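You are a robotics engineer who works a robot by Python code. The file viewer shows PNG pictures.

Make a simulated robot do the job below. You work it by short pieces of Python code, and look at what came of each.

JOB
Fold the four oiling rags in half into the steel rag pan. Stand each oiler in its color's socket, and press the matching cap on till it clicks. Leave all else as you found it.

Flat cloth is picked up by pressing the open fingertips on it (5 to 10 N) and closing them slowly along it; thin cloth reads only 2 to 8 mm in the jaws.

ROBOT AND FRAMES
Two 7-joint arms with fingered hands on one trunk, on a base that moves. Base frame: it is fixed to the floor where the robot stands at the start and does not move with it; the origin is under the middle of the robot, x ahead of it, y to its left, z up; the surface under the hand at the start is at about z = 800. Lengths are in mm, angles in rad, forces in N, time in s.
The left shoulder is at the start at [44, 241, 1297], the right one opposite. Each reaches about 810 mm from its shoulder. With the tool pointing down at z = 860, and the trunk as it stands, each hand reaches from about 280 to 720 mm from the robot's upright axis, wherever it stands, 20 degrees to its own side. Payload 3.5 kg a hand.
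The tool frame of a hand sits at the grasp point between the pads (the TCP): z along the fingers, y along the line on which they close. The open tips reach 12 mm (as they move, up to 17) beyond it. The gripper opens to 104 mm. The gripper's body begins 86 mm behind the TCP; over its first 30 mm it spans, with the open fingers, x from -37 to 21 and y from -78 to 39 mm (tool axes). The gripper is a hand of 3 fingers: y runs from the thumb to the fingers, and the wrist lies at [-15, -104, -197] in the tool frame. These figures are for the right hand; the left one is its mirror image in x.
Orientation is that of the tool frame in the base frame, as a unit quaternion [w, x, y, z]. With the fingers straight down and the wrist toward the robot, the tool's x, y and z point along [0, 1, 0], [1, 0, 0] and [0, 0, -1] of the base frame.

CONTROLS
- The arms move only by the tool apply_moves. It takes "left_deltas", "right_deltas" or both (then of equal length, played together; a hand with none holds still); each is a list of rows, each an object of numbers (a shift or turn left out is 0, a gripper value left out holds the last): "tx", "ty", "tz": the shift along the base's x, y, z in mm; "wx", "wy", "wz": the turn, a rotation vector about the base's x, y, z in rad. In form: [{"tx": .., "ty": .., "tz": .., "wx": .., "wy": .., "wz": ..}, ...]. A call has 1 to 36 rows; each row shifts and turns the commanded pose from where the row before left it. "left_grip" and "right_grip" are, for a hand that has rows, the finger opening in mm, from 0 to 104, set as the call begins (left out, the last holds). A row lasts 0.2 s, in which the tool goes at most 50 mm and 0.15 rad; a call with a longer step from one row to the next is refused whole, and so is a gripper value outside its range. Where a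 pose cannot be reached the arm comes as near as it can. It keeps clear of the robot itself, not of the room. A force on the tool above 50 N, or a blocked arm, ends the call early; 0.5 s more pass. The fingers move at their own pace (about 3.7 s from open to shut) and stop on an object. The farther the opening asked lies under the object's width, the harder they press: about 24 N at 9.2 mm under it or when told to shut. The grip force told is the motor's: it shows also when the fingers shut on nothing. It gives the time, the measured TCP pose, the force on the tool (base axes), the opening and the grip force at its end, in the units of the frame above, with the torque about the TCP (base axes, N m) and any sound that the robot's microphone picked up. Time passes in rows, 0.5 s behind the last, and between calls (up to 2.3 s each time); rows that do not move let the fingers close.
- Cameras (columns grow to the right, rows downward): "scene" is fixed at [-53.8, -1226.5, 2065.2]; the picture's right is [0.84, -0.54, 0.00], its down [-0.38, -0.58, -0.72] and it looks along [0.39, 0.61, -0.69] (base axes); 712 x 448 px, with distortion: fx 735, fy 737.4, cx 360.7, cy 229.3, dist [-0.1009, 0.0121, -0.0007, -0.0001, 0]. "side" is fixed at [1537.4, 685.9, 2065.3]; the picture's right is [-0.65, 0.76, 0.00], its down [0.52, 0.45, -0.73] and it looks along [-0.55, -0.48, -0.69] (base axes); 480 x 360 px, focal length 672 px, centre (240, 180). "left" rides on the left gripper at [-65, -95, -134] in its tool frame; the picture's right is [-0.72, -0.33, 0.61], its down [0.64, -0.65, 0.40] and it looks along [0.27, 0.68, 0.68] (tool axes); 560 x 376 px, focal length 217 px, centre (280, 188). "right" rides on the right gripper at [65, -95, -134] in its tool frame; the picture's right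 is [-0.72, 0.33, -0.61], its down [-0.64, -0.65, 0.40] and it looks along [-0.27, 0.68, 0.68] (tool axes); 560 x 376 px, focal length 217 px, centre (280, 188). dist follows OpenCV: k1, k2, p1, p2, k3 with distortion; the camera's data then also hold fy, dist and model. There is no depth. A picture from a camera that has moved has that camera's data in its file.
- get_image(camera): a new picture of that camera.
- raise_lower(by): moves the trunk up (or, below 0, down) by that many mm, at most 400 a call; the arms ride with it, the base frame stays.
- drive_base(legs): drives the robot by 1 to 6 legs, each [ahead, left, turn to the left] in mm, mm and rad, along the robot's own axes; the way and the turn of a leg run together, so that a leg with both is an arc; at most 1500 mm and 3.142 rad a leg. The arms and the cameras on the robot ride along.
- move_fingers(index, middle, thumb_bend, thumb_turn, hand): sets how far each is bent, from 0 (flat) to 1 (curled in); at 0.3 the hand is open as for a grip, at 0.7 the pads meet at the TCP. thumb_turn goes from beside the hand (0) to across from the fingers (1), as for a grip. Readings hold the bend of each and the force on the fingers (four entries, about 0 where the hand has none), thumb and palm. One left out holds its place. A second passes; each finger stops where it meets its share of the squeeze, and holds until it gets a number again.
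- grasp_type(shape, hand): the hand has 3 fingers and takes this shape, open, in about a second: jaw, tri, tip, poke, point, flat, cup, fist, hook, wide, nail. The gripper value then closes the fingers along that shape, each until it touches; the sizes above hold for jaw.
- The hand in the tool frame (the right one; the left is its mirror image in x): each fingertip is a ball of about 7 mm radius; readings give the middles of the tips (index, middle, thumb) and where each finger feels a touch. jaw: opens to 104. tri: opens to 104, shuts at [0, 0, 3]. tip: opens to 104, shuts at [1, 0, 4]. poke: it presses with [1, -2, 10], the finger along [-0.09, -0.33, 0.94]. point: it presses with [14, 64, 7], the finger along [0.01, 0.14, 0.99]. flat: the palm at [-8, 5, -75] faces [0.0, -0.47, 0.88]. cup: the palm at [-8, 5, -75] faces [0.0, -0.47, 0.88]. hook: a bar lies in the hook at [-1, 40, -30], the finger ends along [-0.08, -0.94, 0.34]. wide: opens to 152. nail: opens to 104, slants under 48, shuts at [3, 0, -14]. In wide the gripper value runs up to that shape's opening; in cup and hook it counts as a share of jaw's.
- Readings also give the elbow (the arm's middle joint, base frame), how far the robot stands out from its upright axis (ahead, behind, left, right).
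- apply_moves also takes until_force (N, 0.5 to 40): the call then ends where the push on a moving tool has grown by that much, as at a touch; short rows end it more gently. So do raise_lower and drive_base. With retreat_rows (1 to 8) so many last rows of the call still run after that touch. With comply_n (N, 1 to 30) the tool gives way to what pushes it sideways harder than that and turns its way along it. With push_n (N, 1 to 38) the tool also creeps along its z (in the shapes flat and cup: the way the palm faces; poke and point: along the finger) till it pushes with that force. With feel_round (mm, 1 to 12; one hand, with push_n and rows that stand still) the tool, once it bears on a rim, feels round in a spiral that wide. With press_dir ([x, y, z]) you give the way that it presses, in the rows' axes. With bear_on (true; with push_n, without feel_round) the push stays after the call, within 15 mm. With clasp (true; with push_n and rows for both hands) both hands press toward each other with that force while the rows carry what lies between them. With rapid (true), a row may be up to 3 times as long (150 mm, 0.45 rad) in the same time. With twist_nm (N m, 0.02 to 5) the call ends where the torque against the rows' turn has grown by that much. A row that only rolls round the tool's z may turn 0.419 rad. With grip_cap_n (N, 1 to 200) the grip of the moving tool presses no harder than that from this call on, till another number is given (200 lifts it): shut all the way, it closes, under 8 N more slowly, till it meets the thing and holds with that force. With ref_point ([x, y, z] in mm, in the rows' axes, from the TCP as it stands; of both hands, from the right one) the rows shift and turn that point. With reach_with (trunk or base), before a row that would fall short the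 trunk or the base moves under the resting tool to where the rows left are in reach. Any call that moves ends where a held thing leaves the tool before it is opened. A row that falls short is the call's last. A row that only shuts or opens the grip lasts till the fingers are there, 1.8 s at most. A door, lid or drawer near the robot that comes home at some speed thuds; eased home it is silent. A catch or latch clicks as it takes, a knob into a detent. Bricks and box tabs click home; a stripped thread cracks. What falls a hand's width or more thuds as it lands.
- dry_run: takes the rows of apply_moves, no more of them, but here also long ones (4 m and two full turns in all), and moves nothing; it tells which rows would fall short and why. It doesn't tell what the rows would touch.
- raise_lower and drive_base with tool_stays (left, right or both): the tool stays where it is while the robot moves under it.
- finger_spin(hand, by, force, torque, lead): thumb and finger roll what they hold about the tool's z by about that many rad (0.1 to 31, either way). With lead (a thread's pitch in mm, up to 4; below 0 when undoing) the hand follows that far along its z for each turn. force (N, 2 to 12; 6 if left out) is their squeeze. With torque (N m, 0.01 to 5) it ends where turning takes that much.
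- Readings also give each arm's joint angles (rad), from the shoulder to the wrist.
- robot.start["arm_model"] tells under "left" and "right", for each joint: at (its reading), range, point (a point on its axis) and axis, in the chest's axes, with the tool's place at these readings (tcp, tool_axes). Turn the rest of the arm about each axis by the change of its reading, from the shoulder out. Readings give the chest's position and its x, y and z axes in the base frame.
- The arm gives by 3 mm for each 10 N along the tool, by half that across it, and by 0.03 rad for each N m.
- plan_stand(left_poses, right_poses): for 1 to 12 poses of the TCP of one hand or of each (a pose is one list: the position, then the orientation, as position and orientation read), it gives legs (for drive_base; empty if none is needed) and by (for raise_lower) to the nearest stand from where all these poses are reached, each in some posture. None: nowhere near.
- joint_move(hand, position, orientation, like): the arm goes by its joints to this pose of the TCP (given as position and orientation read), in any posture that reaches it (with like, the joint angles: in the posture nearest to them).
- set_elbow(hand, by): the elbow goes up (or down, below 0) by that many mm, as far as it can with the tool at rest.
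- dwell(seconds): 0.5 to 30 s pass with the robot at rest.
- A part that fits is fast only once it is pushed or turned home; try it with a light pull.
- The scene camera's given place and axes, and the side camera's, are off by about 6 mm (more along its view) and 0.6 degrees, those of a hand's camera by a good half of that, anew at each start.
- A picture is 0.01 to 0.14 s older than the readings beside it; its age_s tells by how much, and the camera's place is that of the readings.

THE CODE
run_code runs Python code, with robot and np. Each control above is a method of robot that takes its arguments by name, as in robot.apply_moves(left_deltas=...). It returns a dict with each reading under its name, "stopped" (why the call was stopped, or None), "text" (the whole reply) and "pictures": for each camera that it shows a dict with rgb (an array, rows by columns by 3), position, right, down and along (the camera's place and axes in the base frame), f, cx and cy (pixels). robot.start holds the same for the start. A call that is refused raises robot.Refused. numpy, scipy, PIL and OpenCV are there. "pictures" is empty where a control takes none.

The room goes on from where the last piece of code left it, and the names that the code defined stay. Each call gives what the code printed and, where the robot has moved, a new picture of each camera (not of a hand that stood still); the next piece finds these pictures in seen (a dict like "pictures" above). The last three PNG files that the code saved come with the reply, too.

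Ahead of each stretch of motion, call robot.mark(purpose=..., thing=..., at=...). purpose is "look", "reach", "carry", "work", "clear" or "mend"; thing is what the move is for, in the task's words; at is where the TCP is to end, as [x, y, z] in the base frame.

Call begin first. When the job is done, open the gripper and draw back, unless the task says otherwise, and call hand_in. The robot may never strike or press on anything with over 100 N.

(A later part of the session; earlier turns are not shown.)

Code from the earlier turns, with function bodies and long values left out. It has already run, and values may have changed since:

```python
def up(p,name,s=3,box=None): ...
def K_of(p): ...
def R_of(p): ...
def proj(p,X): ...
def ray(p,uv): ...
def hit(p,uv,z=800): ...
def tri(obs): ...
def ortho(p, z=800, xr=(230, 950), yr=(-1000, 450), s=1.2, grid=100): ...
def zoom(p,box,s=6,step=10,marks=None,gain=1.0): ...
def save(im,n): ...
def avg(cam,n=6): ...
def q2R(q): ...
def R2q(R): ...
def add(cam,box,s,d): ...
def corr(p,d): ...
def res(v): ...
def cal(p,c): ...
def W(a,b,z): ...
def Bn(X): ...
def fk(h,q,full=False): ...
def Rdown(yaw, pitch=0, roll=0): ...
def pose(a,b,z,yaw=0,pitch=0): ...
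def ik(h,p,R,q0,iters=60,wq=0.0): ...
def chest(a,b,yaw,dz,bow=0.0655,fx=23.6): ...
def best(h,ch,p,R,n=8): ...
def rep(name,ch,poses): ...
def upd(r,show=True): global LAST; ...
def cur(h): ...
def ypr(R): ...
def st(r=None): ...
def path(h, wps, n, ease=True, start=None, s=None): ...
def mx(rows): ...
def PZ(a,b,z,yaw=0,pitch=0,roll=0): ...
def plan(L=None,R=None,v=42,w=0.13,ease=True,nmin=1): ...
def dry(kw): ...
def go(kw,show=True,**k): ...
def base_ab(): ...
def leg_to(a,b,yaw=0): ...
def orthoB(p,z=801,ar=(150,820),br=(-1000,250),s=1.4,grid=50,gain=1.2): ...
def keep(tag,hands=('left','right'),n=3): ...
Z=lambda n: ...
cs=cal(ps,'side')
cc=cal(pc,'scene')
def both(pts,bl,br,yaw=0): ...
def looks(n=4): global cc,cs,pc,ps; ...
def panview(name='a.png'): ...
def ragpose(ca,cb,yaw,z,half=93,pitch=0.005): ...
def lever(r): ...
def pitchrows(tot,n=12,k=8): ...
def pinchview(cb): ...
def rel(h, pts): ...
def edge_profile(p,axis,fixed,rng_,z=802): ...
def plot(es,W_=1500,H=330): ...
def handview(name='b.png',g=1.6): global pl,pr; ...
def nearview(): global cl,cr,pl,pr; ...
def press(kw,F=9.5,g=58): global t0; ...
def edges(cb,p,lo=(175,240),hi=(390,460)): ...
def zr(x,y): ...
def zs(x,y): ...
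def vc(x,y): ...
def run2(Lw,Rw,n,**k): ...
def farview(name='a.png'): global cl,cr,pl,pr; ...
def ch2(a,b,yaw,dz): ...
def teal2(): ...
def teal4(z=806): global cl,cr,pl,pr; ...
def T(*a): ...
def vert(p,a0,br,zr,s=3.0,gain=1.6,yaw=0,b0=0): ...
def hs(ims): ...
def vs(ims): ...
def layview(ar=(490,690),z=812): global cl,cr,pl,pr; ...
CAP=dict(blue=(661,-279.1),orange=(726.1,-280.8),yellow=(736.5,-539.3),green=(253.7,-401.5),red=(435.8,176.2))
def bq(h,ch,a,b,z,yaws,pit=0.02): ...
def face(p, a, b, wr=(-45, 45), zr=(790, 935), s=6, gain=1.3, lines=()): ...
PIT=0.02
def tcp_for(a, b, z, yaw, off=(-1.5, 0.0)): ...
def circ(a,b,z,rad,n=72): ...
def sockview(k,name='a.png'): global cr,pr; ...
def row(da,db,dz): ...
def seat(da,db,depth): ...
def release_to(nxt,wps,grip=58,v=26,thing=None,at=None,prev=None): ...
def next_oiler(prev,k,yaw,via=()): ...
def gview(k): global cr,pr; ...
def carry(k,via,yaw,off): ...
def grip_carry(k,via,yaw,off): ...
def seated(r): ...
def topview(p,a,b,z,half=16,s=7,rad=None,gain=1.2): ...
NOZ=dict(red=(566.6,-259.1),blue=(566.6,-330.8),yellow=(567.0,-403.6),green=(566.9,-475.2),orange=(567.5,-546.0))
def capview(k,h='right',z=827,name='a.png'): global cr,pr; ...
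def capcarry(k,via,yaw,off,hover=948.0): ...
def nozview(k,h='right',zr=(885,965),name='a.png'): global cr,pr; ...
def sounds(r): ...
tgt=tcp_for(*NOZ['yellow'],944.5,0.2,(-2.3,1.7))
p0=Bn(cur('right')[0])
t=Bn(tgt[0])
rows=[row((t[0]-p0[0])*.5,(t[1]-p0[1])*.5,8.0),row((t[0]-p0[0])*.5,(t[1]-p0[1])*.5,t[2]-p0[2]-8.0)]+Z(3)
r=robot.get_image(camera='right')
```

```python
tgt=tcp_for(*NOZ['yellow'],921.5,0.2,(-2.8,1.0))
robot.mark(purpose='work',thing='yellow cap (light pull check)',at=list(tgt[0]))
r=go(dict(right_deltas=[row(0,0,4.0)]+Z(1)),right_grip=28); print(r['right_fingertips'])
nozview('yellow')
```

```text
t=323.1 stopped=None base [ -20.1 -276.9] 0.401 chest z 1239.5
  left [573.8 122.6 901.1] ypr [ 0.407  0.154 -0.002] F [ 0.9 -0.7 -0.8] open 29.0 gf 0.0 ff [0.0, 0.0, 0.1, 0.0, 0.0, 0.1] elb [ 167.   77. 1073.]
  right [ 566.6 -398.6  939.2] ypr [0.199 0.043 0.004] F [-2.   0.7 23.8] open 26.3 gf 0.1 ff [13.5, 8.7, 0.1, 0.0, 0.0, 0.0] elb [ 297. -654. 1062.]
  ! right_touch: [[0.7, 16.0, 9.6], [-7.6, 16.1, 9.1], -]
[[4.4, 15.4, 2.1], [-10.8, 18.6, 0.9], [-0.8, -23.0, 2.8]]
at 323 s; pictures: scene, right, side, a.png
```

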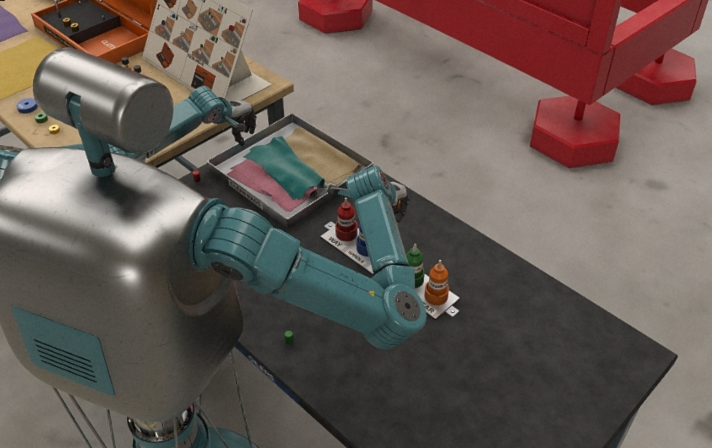

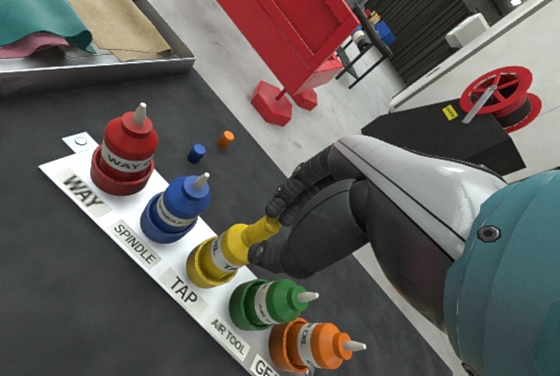

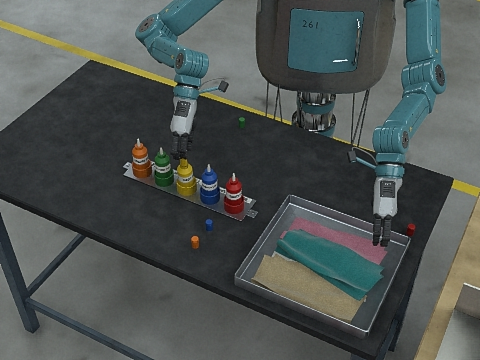

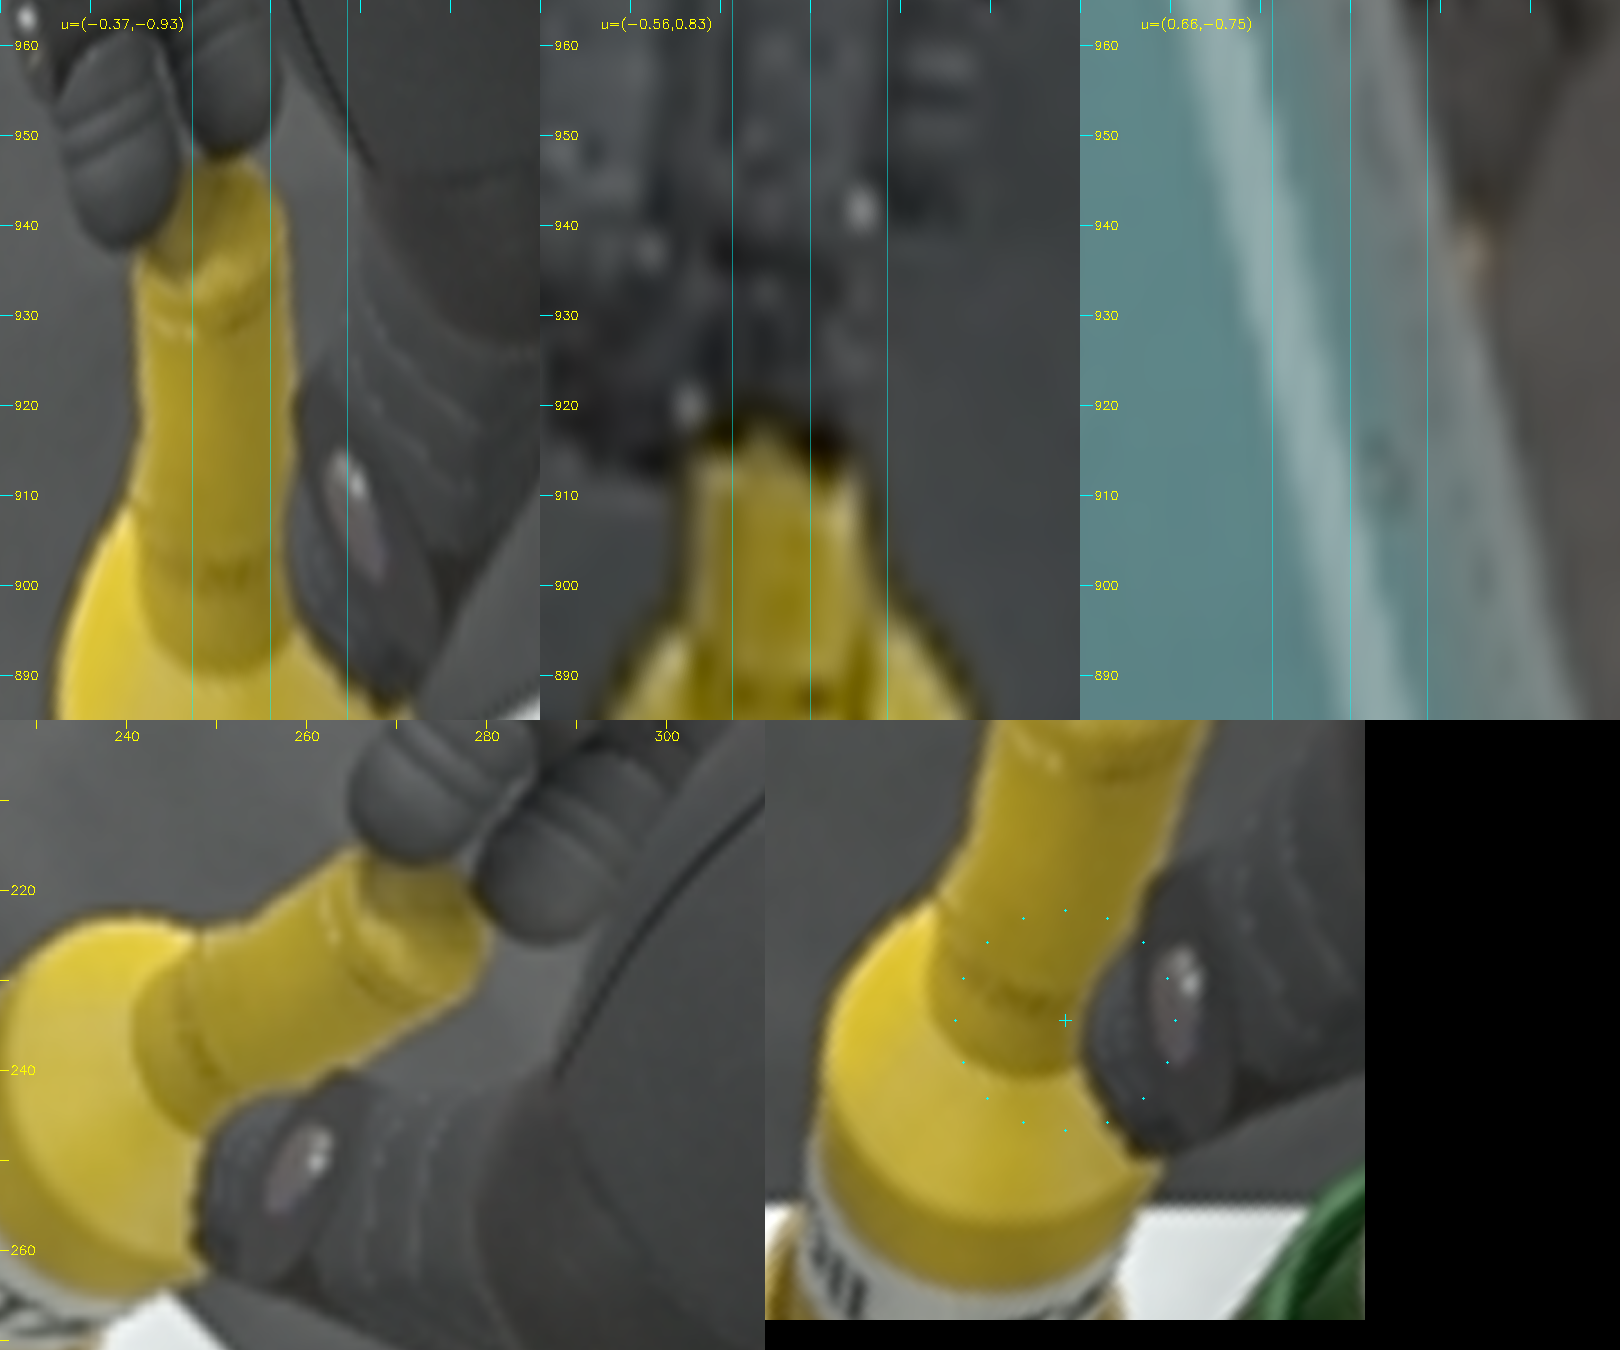

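```python
p0=cur('right')[0]
robot.mark(purpose='mend',thing='yellow oiler (take the push off)',at=list(p0+[0,0,6]))
r=go(dict(right_deltas=[row(0,0,5),row(0,0,4),row(0,0,3),row(0,0,2),row(0,0,2)])); print(r['right_fingertips'])
nozview('yellow')
```

```text
t=324.4 stopped=None base [ -20.1 -276.9] 0.401 chest z 1239.4
  left [575.4 122.1 900.6] ypr [ 0.407  0.151 -0.001] F [ 0.4 -0.7 -0.7] open 29.0 gf 0.0 ff [0.0, 0.0, 0.1, 0.0, 0.1, 0.0] elb [ 167.   77. 1074.]
  right [ 565.2 -400.7  940.8] ypr [0.197 0.019 0.   ] F [0.  0.5 0.3] open 28.4 gf 0.0 ff [0.0, 0.1, 0.0, 0.0, 0.1, 0.0] elb [ 300. -653. 1064.]
[[5.7, 21.2, 4.0], [-10.7, 21.5, 3.8], [-0.1, -22.0, 2.9]]
at 325 s; pictures: scene, side, a.png
```

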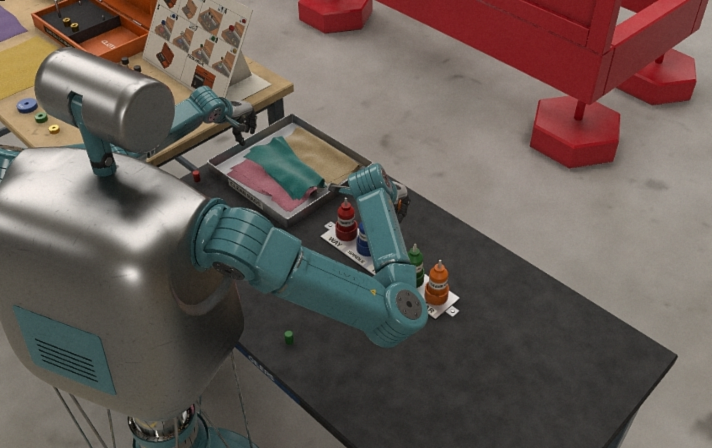

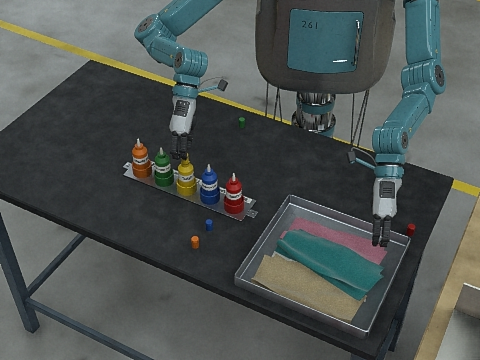

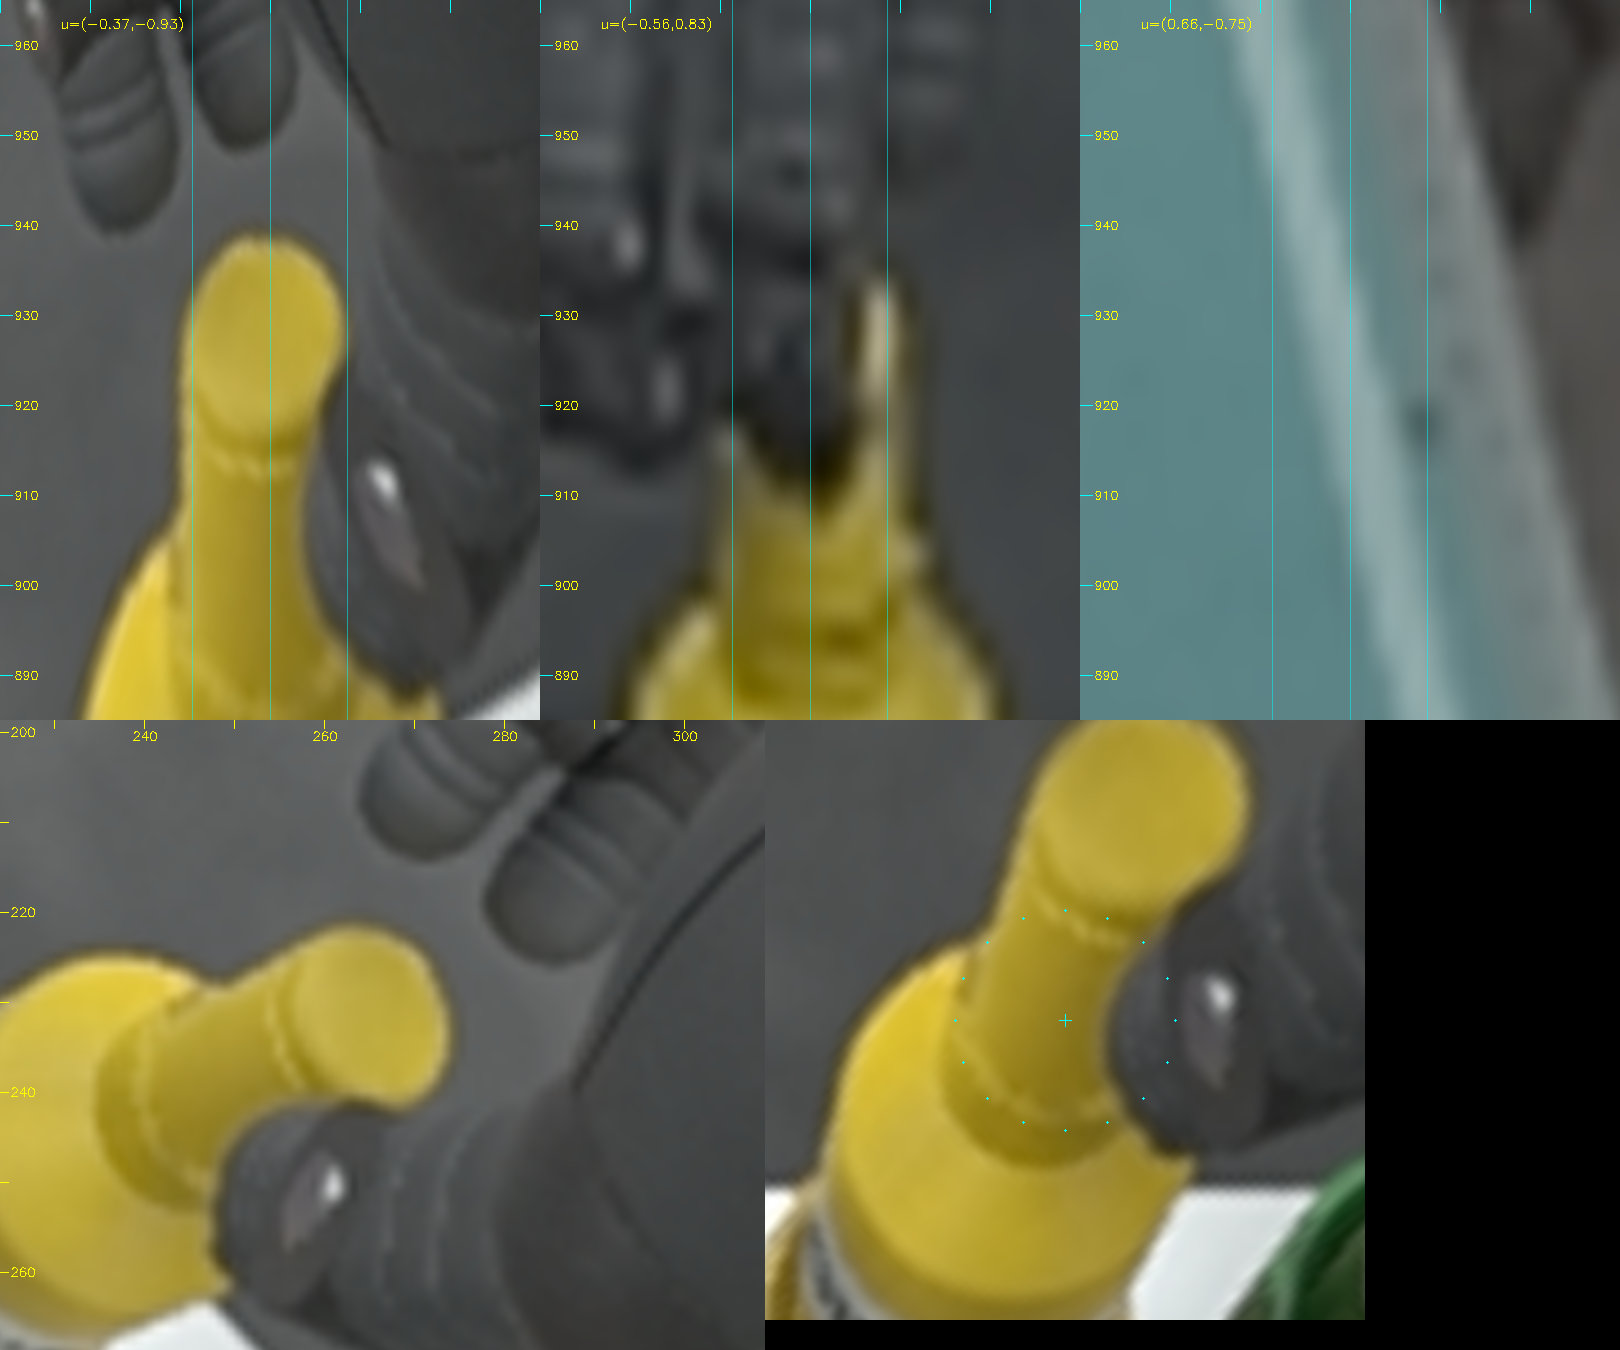

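```python
tgt=tcp_for(*NOZ['yellow'],922.0,0.2,(-2.8,1.0))
robot.mark(purpose='work',thing='yellow cap (light pull check)',at=list(tgt[0]+[0,0,4]))
r=go(plan(R=[tgt],v=10))
r=go(dict(right_deltas=Z(3)),right_grip=0); F0=r.get('right_mean force'); print(F0,r['right_contact_force'])
looks(8); cs0=cs; cr0=cal(avg('right',6),'right')
r=go(dict(right_deltas=[row(0,0,2),row(0,0,2)]+Z(2))); print(r.get('right_mean force'),r['right_contact_force'])
looks(8); cr=cal(avg('right',6),'right')
save(hs([face(p,*NOZ['yellow'],wr=(-35,35),zr=(790,945),s=5.5,lines=()) for p in (cr0,cr,cs0,cs)]),'a.png')
```

```text
t=325.6 stopped=None base [ -20.1 -276.9] 0.401 chest z 1239.4
  left [575.3 122.  900.3] ypr [ 0.407  0.151 -0.001] F [ 0.2 -0.9 -0.7] open 29.0 gf 0.0 ff [0.0, 0.1, 0.0, 0.0, 0.0, 0.1] elb [ 167.   77. 1073.]
  right [ 566.  -400.   922.2] ypr [0.197 0.019 0.   ] F [0.7 0.7 0.8] open 28.1 gf 0.1 ff [0.0, 0.0, 0.0, 0.1, 0.1, 0.0] elb [ 295. -652. 1058.]
t=327.3 stopped=None base [ -20.1 -276.9] 0.401 chest z 1239.4
  left [575.4 122.  900.1] ypr [ 0.407  0.151 -0.001] F [ 0.3 -0.6 -0.4] open 29.0 gf 0.1 ff [0.0, 0.0, 0.0, 0.0, 0.0, 0.0] elb [ 167.   77. 1073.]
  right [ 566.  -400.   921.8] ypr [0.197 0.019 0.   ] F [0.2 1.  0.7] open 10.6 gf 16.9 ff [9.1, 7.6, 0.1, 0.1, 14.4, 0.0] elb [ 295. -652. 1058.]
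  ! right_touch: [[2.4, 6.7, 2.9], [-8.1, 9.0, 4.3], [-0.9, -7.9, 3.2]]
[0.21, 0.73, 0.88] [0.0, 1.0, 0.7]
t=328.1 stopped=None base [ -20.1 -276.9] 0.401 chest z 1239.4
  left [575.4 122.  900.1] ypr [ 0.407  0.151 -0.001] F [ 0.2 -0.5 -0.5] open 29.0 gf 0.0 ff [0.1, 0.0, 0.1, 0.0, 0.1, 0.0] elb [ 167.   77. 1073.]
  right [ 566.1 -400.   925.8] ypr [ 0.197  0.022 -0.   ] F [-0.1  0.3 -0.9] open 10.6 gf 17.2 ff [9.0, 7.6, 0.0, 0.0, 14.2, 0.0] elb [ 296. -652. 1059.]
  ! right_touch: [[2.7, 6.8, 3.3], [-8.2, 9.3, 3.7], [-0.9, -6.9, 2.2]]
[0.01, 0.63, -0.72] [-0.2, 0.3, -0.9]
at 328 s; pictures: scene, right, side, a.png
```

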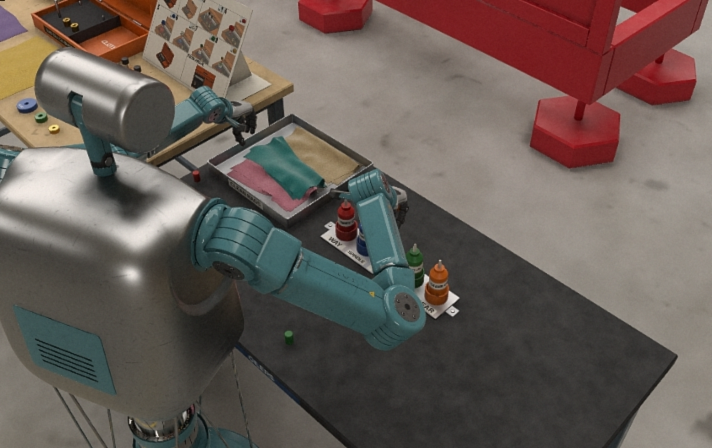

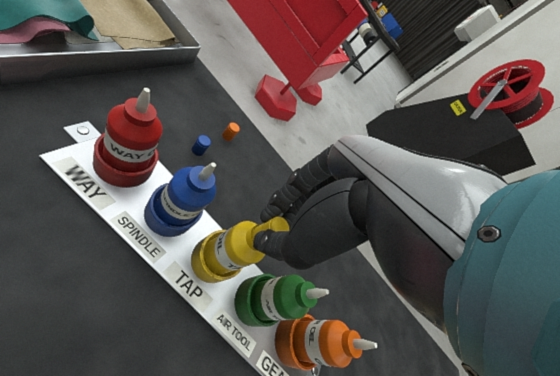

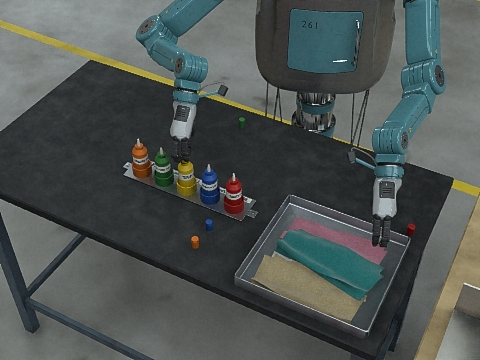

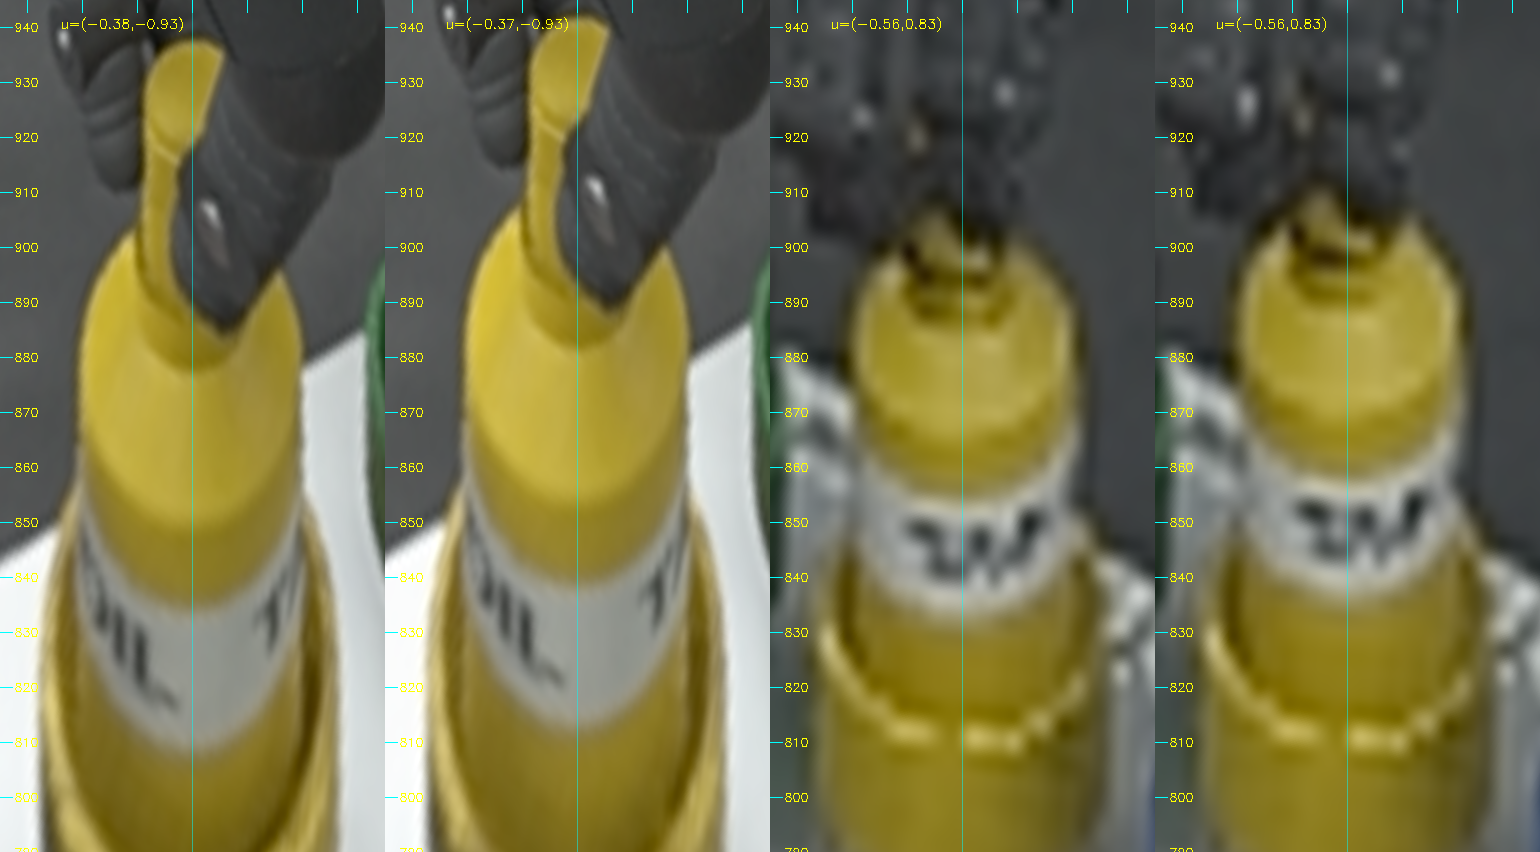

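```python
ims=[]
for k in ('blue','orange'):
    ims.append(hs([face(p,*CAP[k],wr=(-35,35),zr=(785,850),s=6.5,lines=(-8.6,8.6)) for p in (cr,cs,cc)]))
save(vs(ims),'a.png')
p0=Bn(cur('right')[0])
for y in (0.0,0.1):
    t=tcp_for(*CAP['blue'],821.5,y,(-2.3,0)); tb=Bn(t[0])
    kw=plan(R=[PZ(p0[0],p0[1],950,0.2,PIT),PZ(620,-335,955,0.1,PIT),PZ(tb[0],tb[1],925,y,PIT),PZ(tb[0],tb[1],860,y,PIT),t],v=30); dry(kw)
```

```text
DRY n=15: every row is in reach
right fingertips at the last pose, as now bent (base frame): [[714.0, -117.0, 819.0], [720.0, -134.0, 818.0], [693.0, -127.0, 820.0]]
DRY n=15: every row is in reach
right fingertips at the last pose, as now bent (base frame): [[713.0, -116.0, 819.0], [721.0, -133.0, 818.0], [694.0, -128.0, 820.0]]
at 328 s; pictures: scene, side, a.png
```

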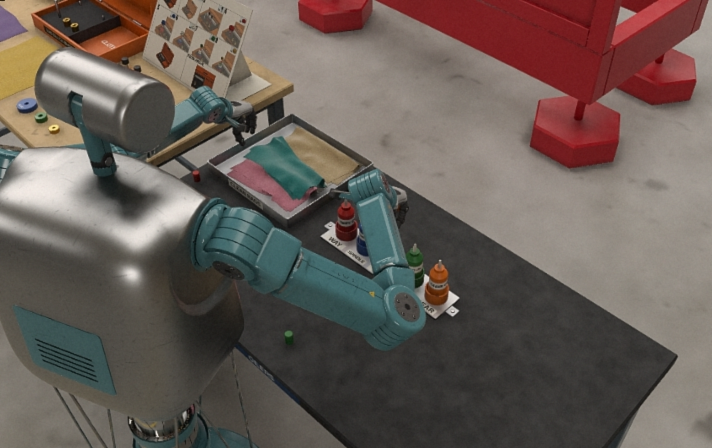

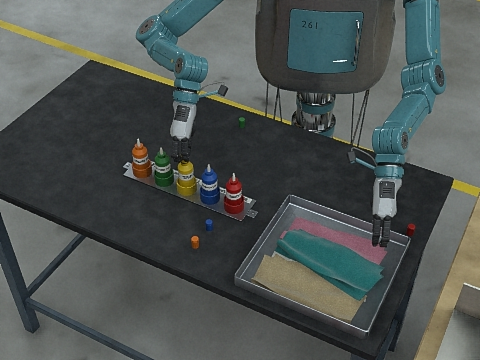

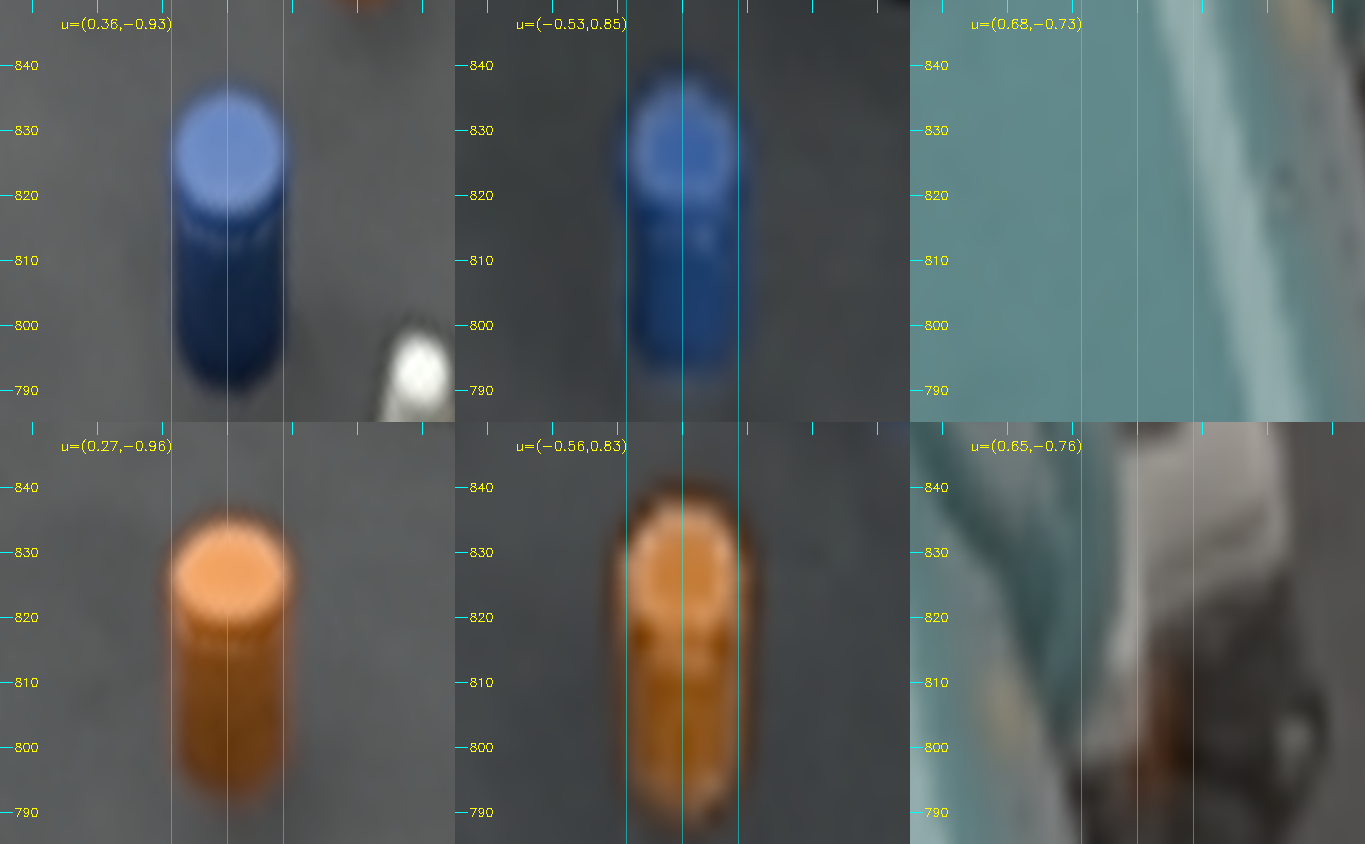

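```python
p0=cur('right')[0]
robot.mark(purpose='clear',thing='yellow cap',at=list(p0+[0,0,24]))
r=go(dict(right_deltas=[row(0,0,-2.2),row(0,0,-2.0)]),show=False); print(r['right_contact_force'])
r=go(dict(right_deltas=Z(1)),right_grip=34,show=False); print(r['right_opening'])
YB=0.0
t=tcp_for(*CAP['blue'],821.5,YB,(-2.5,0.5)); tb=Bn(t[0])
robot.mark(purpose='reach',thing='blue cap',at=list(t[0]))
p0=Bn(cur('right')[0])
kw=plan(R=[PZ(p0[0],p0[1],950,0.2,PIT),PZ(620,-335,957,0.1,PIT),PZ(tb[0]+2,tb[1],925,YB,PIT),PZ(tb[0],tb[1],858,YB,PIT)],v=28)
r=go(kw)
capview('blue')
```

```text
[0.1, 0.4, 0.6]
33.8
t=333.7 stopped=None base [ -20.1 -276.9] 0.401 chest z 1239.7
  left [575.2 122.3 900.2] ypr [ 0.407  0.151 -0.001] F [ 0.6 -0.2 -0.6] open 29.0 gf 0.0 ff [0.0, 0.0, 0.0, 0.0, 0.0, 0.0] elb [ 167.   77. 1074.]
  right [ 660.6 -276.   858. ] ypr [ 0.005  0.022 -0.005] F [ 0.  -0.3  0.5] open 33.8 gf 0.1 ff [0.1, 0.0, 0.0, 0.1, 0.1, 0.1] elb [ 355. -488. 1038.]
at 334 s; pictures: scene, right, side, a.png
```

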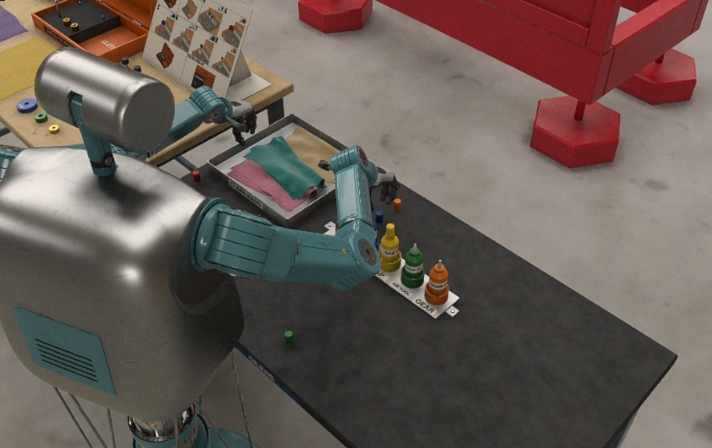

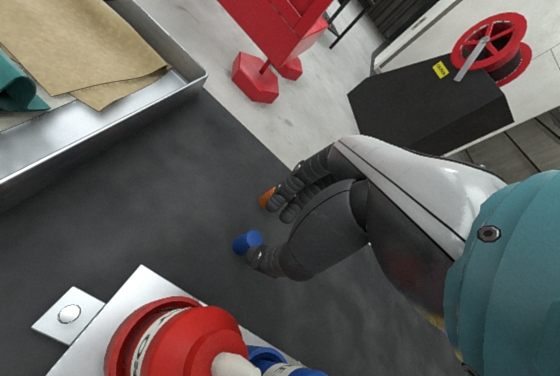

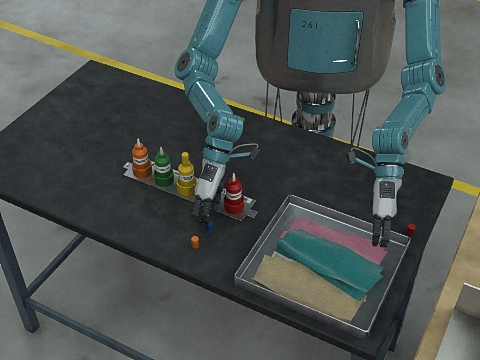

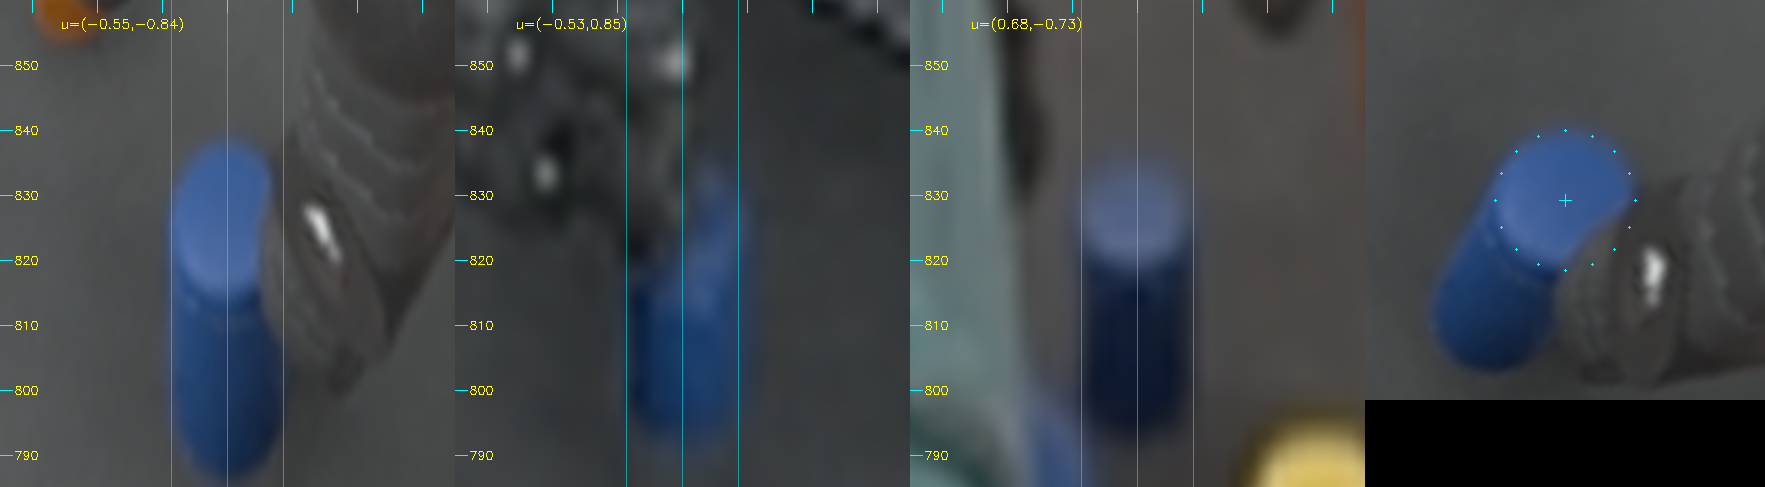

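```python
r=go(plan(R=[t],v=14),until_force=6)
if not r['stopped']:
    r=go(dict(right_deltas=Z(4)),right_grip=0); print(r['right_fingertips'],r['right_touch'])
capview('blue')
```

```text
t=335.5 stopped=None base [ -20.1 -276.9] 0.401 chest z 1239.7
  left [575.3 122.  900. ] ypr [ 0.407  0.151 -0.001] F [ 0.4 -0.5 -0.5] open 29.0 gf 0.0 ff [0.0, 0.0, 0.1, 0.0, 0.0, 0.0] elb [ 167.   77. 1074.]
  right [ 660.8 -277.2  821.3] ypr [-0.005  0.016  0.003] F [1.  0.8 1. ] open 33.8 gf 0.0 ff [0.0, 0.0, 0.0, 0.0, 0.1, 0.0] elb [ 348. -482. 1030.]
t=337.7 stopped=None base [ -20.1 -276.9] 0.401 chest z 1239.7
  left [575.3 122.  900.1] ypr [ 0.407  0.151 -0.001] F [ 0.4 -0.8 -0.5] open 29.0 gf 0.1 ff [0.1, 0.1, 0.1, 0.1, 0.0, 0.1] elb [ 167.   77. 1074.]
  right [ 660.7 -277.2  821.4] ypr [-0.005  0.016  0.003] F [0.8 0.9 1.3] open 8.5 gf 16.7 ff [8.1, 7.4, 0.1, 0.1, 15.5, 0.0] elb [ 348. -482. 1030.]
  ! right_touch: [[4.2, 7.5, 4.2], [-9.1, 6.9, 4.2], [-0.5, -8.1, 2.4]]
[[6.7, 10.3, 4.6], [-11.9, 10.2, 3.5], [0.9, -13.6, 1.8]] [[4.2, 7.5, 4.2], [-9.1, 6.9, 4.2], [-0.5, -8.1, 2.4]]
at 338 s; pictures: scene, right, side, a.png
```

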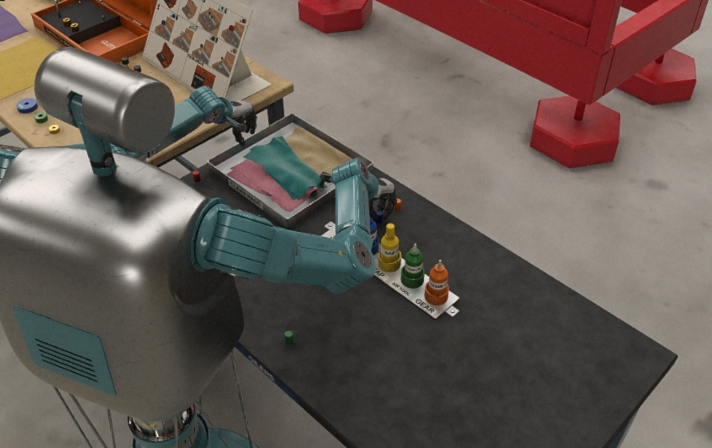

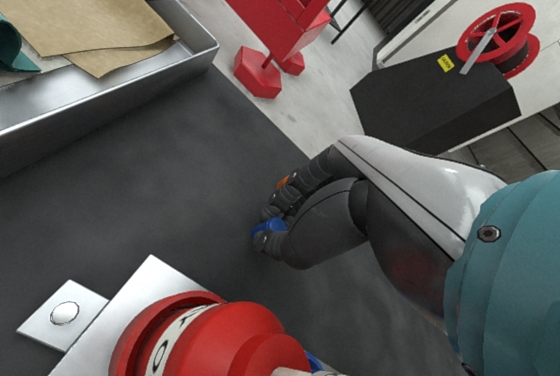

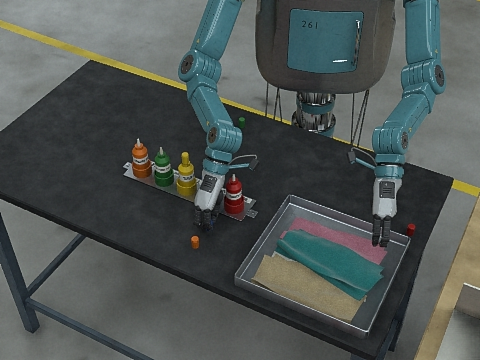

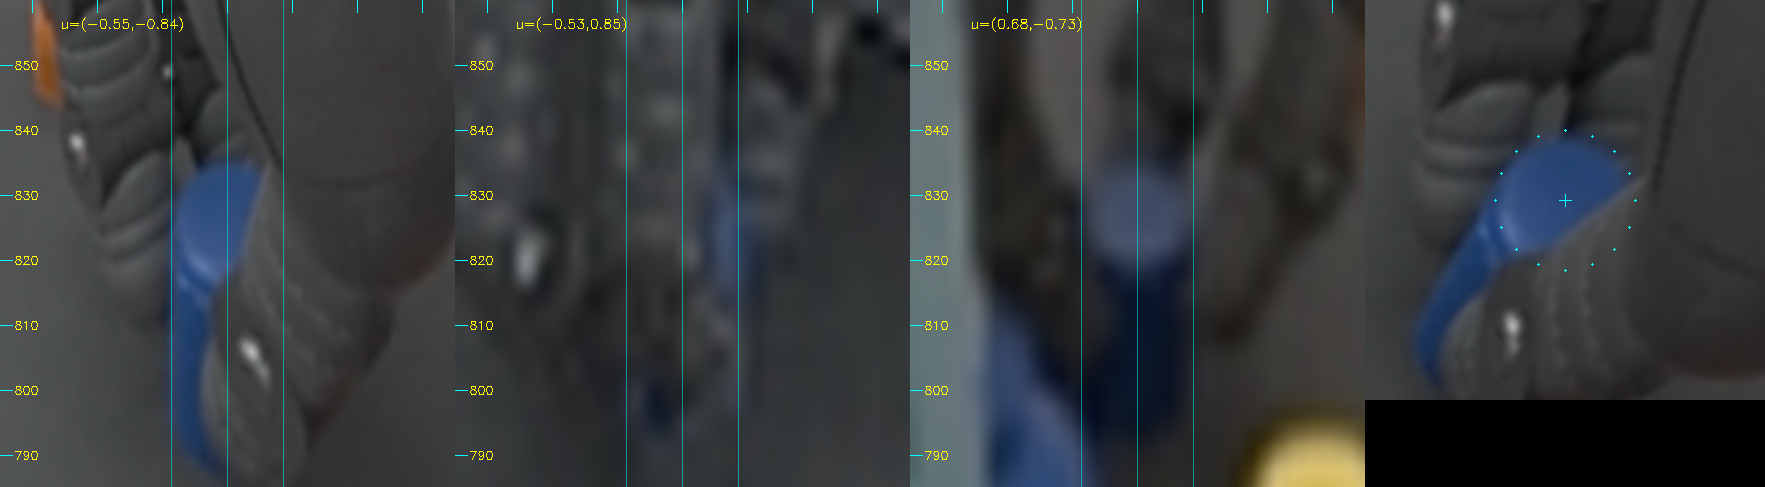

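```python
capcarry('blue',[(662,-278,900),(648,-286,948),(605,-309,955)],0.1,(-2.3,0.7))
```

```text
DRY n=12: every row is in reach
right fingertips at the last pose, as now bent (base frame): [[631.0, -187.0, 945.0], [637.0, -205.0, 945.0], [611.0, -200.0, 946.0]]
t=340.0 stopped=stopped in row 10 (right hand): the held thing left the tool; the commanded pose is now the measured one base [ -20.1 -276.9] 0.401 chest z 1239.1
  left [575.2 122.2 900.1] ypr [ 0.407  0.151 -0.001] F [ 0.5 -0.5 -0.7] open 29.0 gf 0.0 ff [0.0, 0.0, 0.0, 0.1, 0.1, 0.0] elb [ 167.   78. 1073.]
  right [ 598.7 -311.4  955. ] ypr [0.098 0.024 0.   ] F [0.6 0.5 0.4] open 0.0 gf 4.9 ff [0.1, 0.1, 0.0, 0.0, 0.1, 0.1] elb [ 348. -554. 1046.]
  ! stopped in row 10 (right hand): the held thing left the tool; the commanded pose is now the measured one
target [ 565.7 -328.6  948. ] [[5.8, 6.4, 4.1], [-10.6, 2.7, 4.0], [0.2, -6.9, 2.8]]
at 340 s; pictures: scene, right, side, a.png
```

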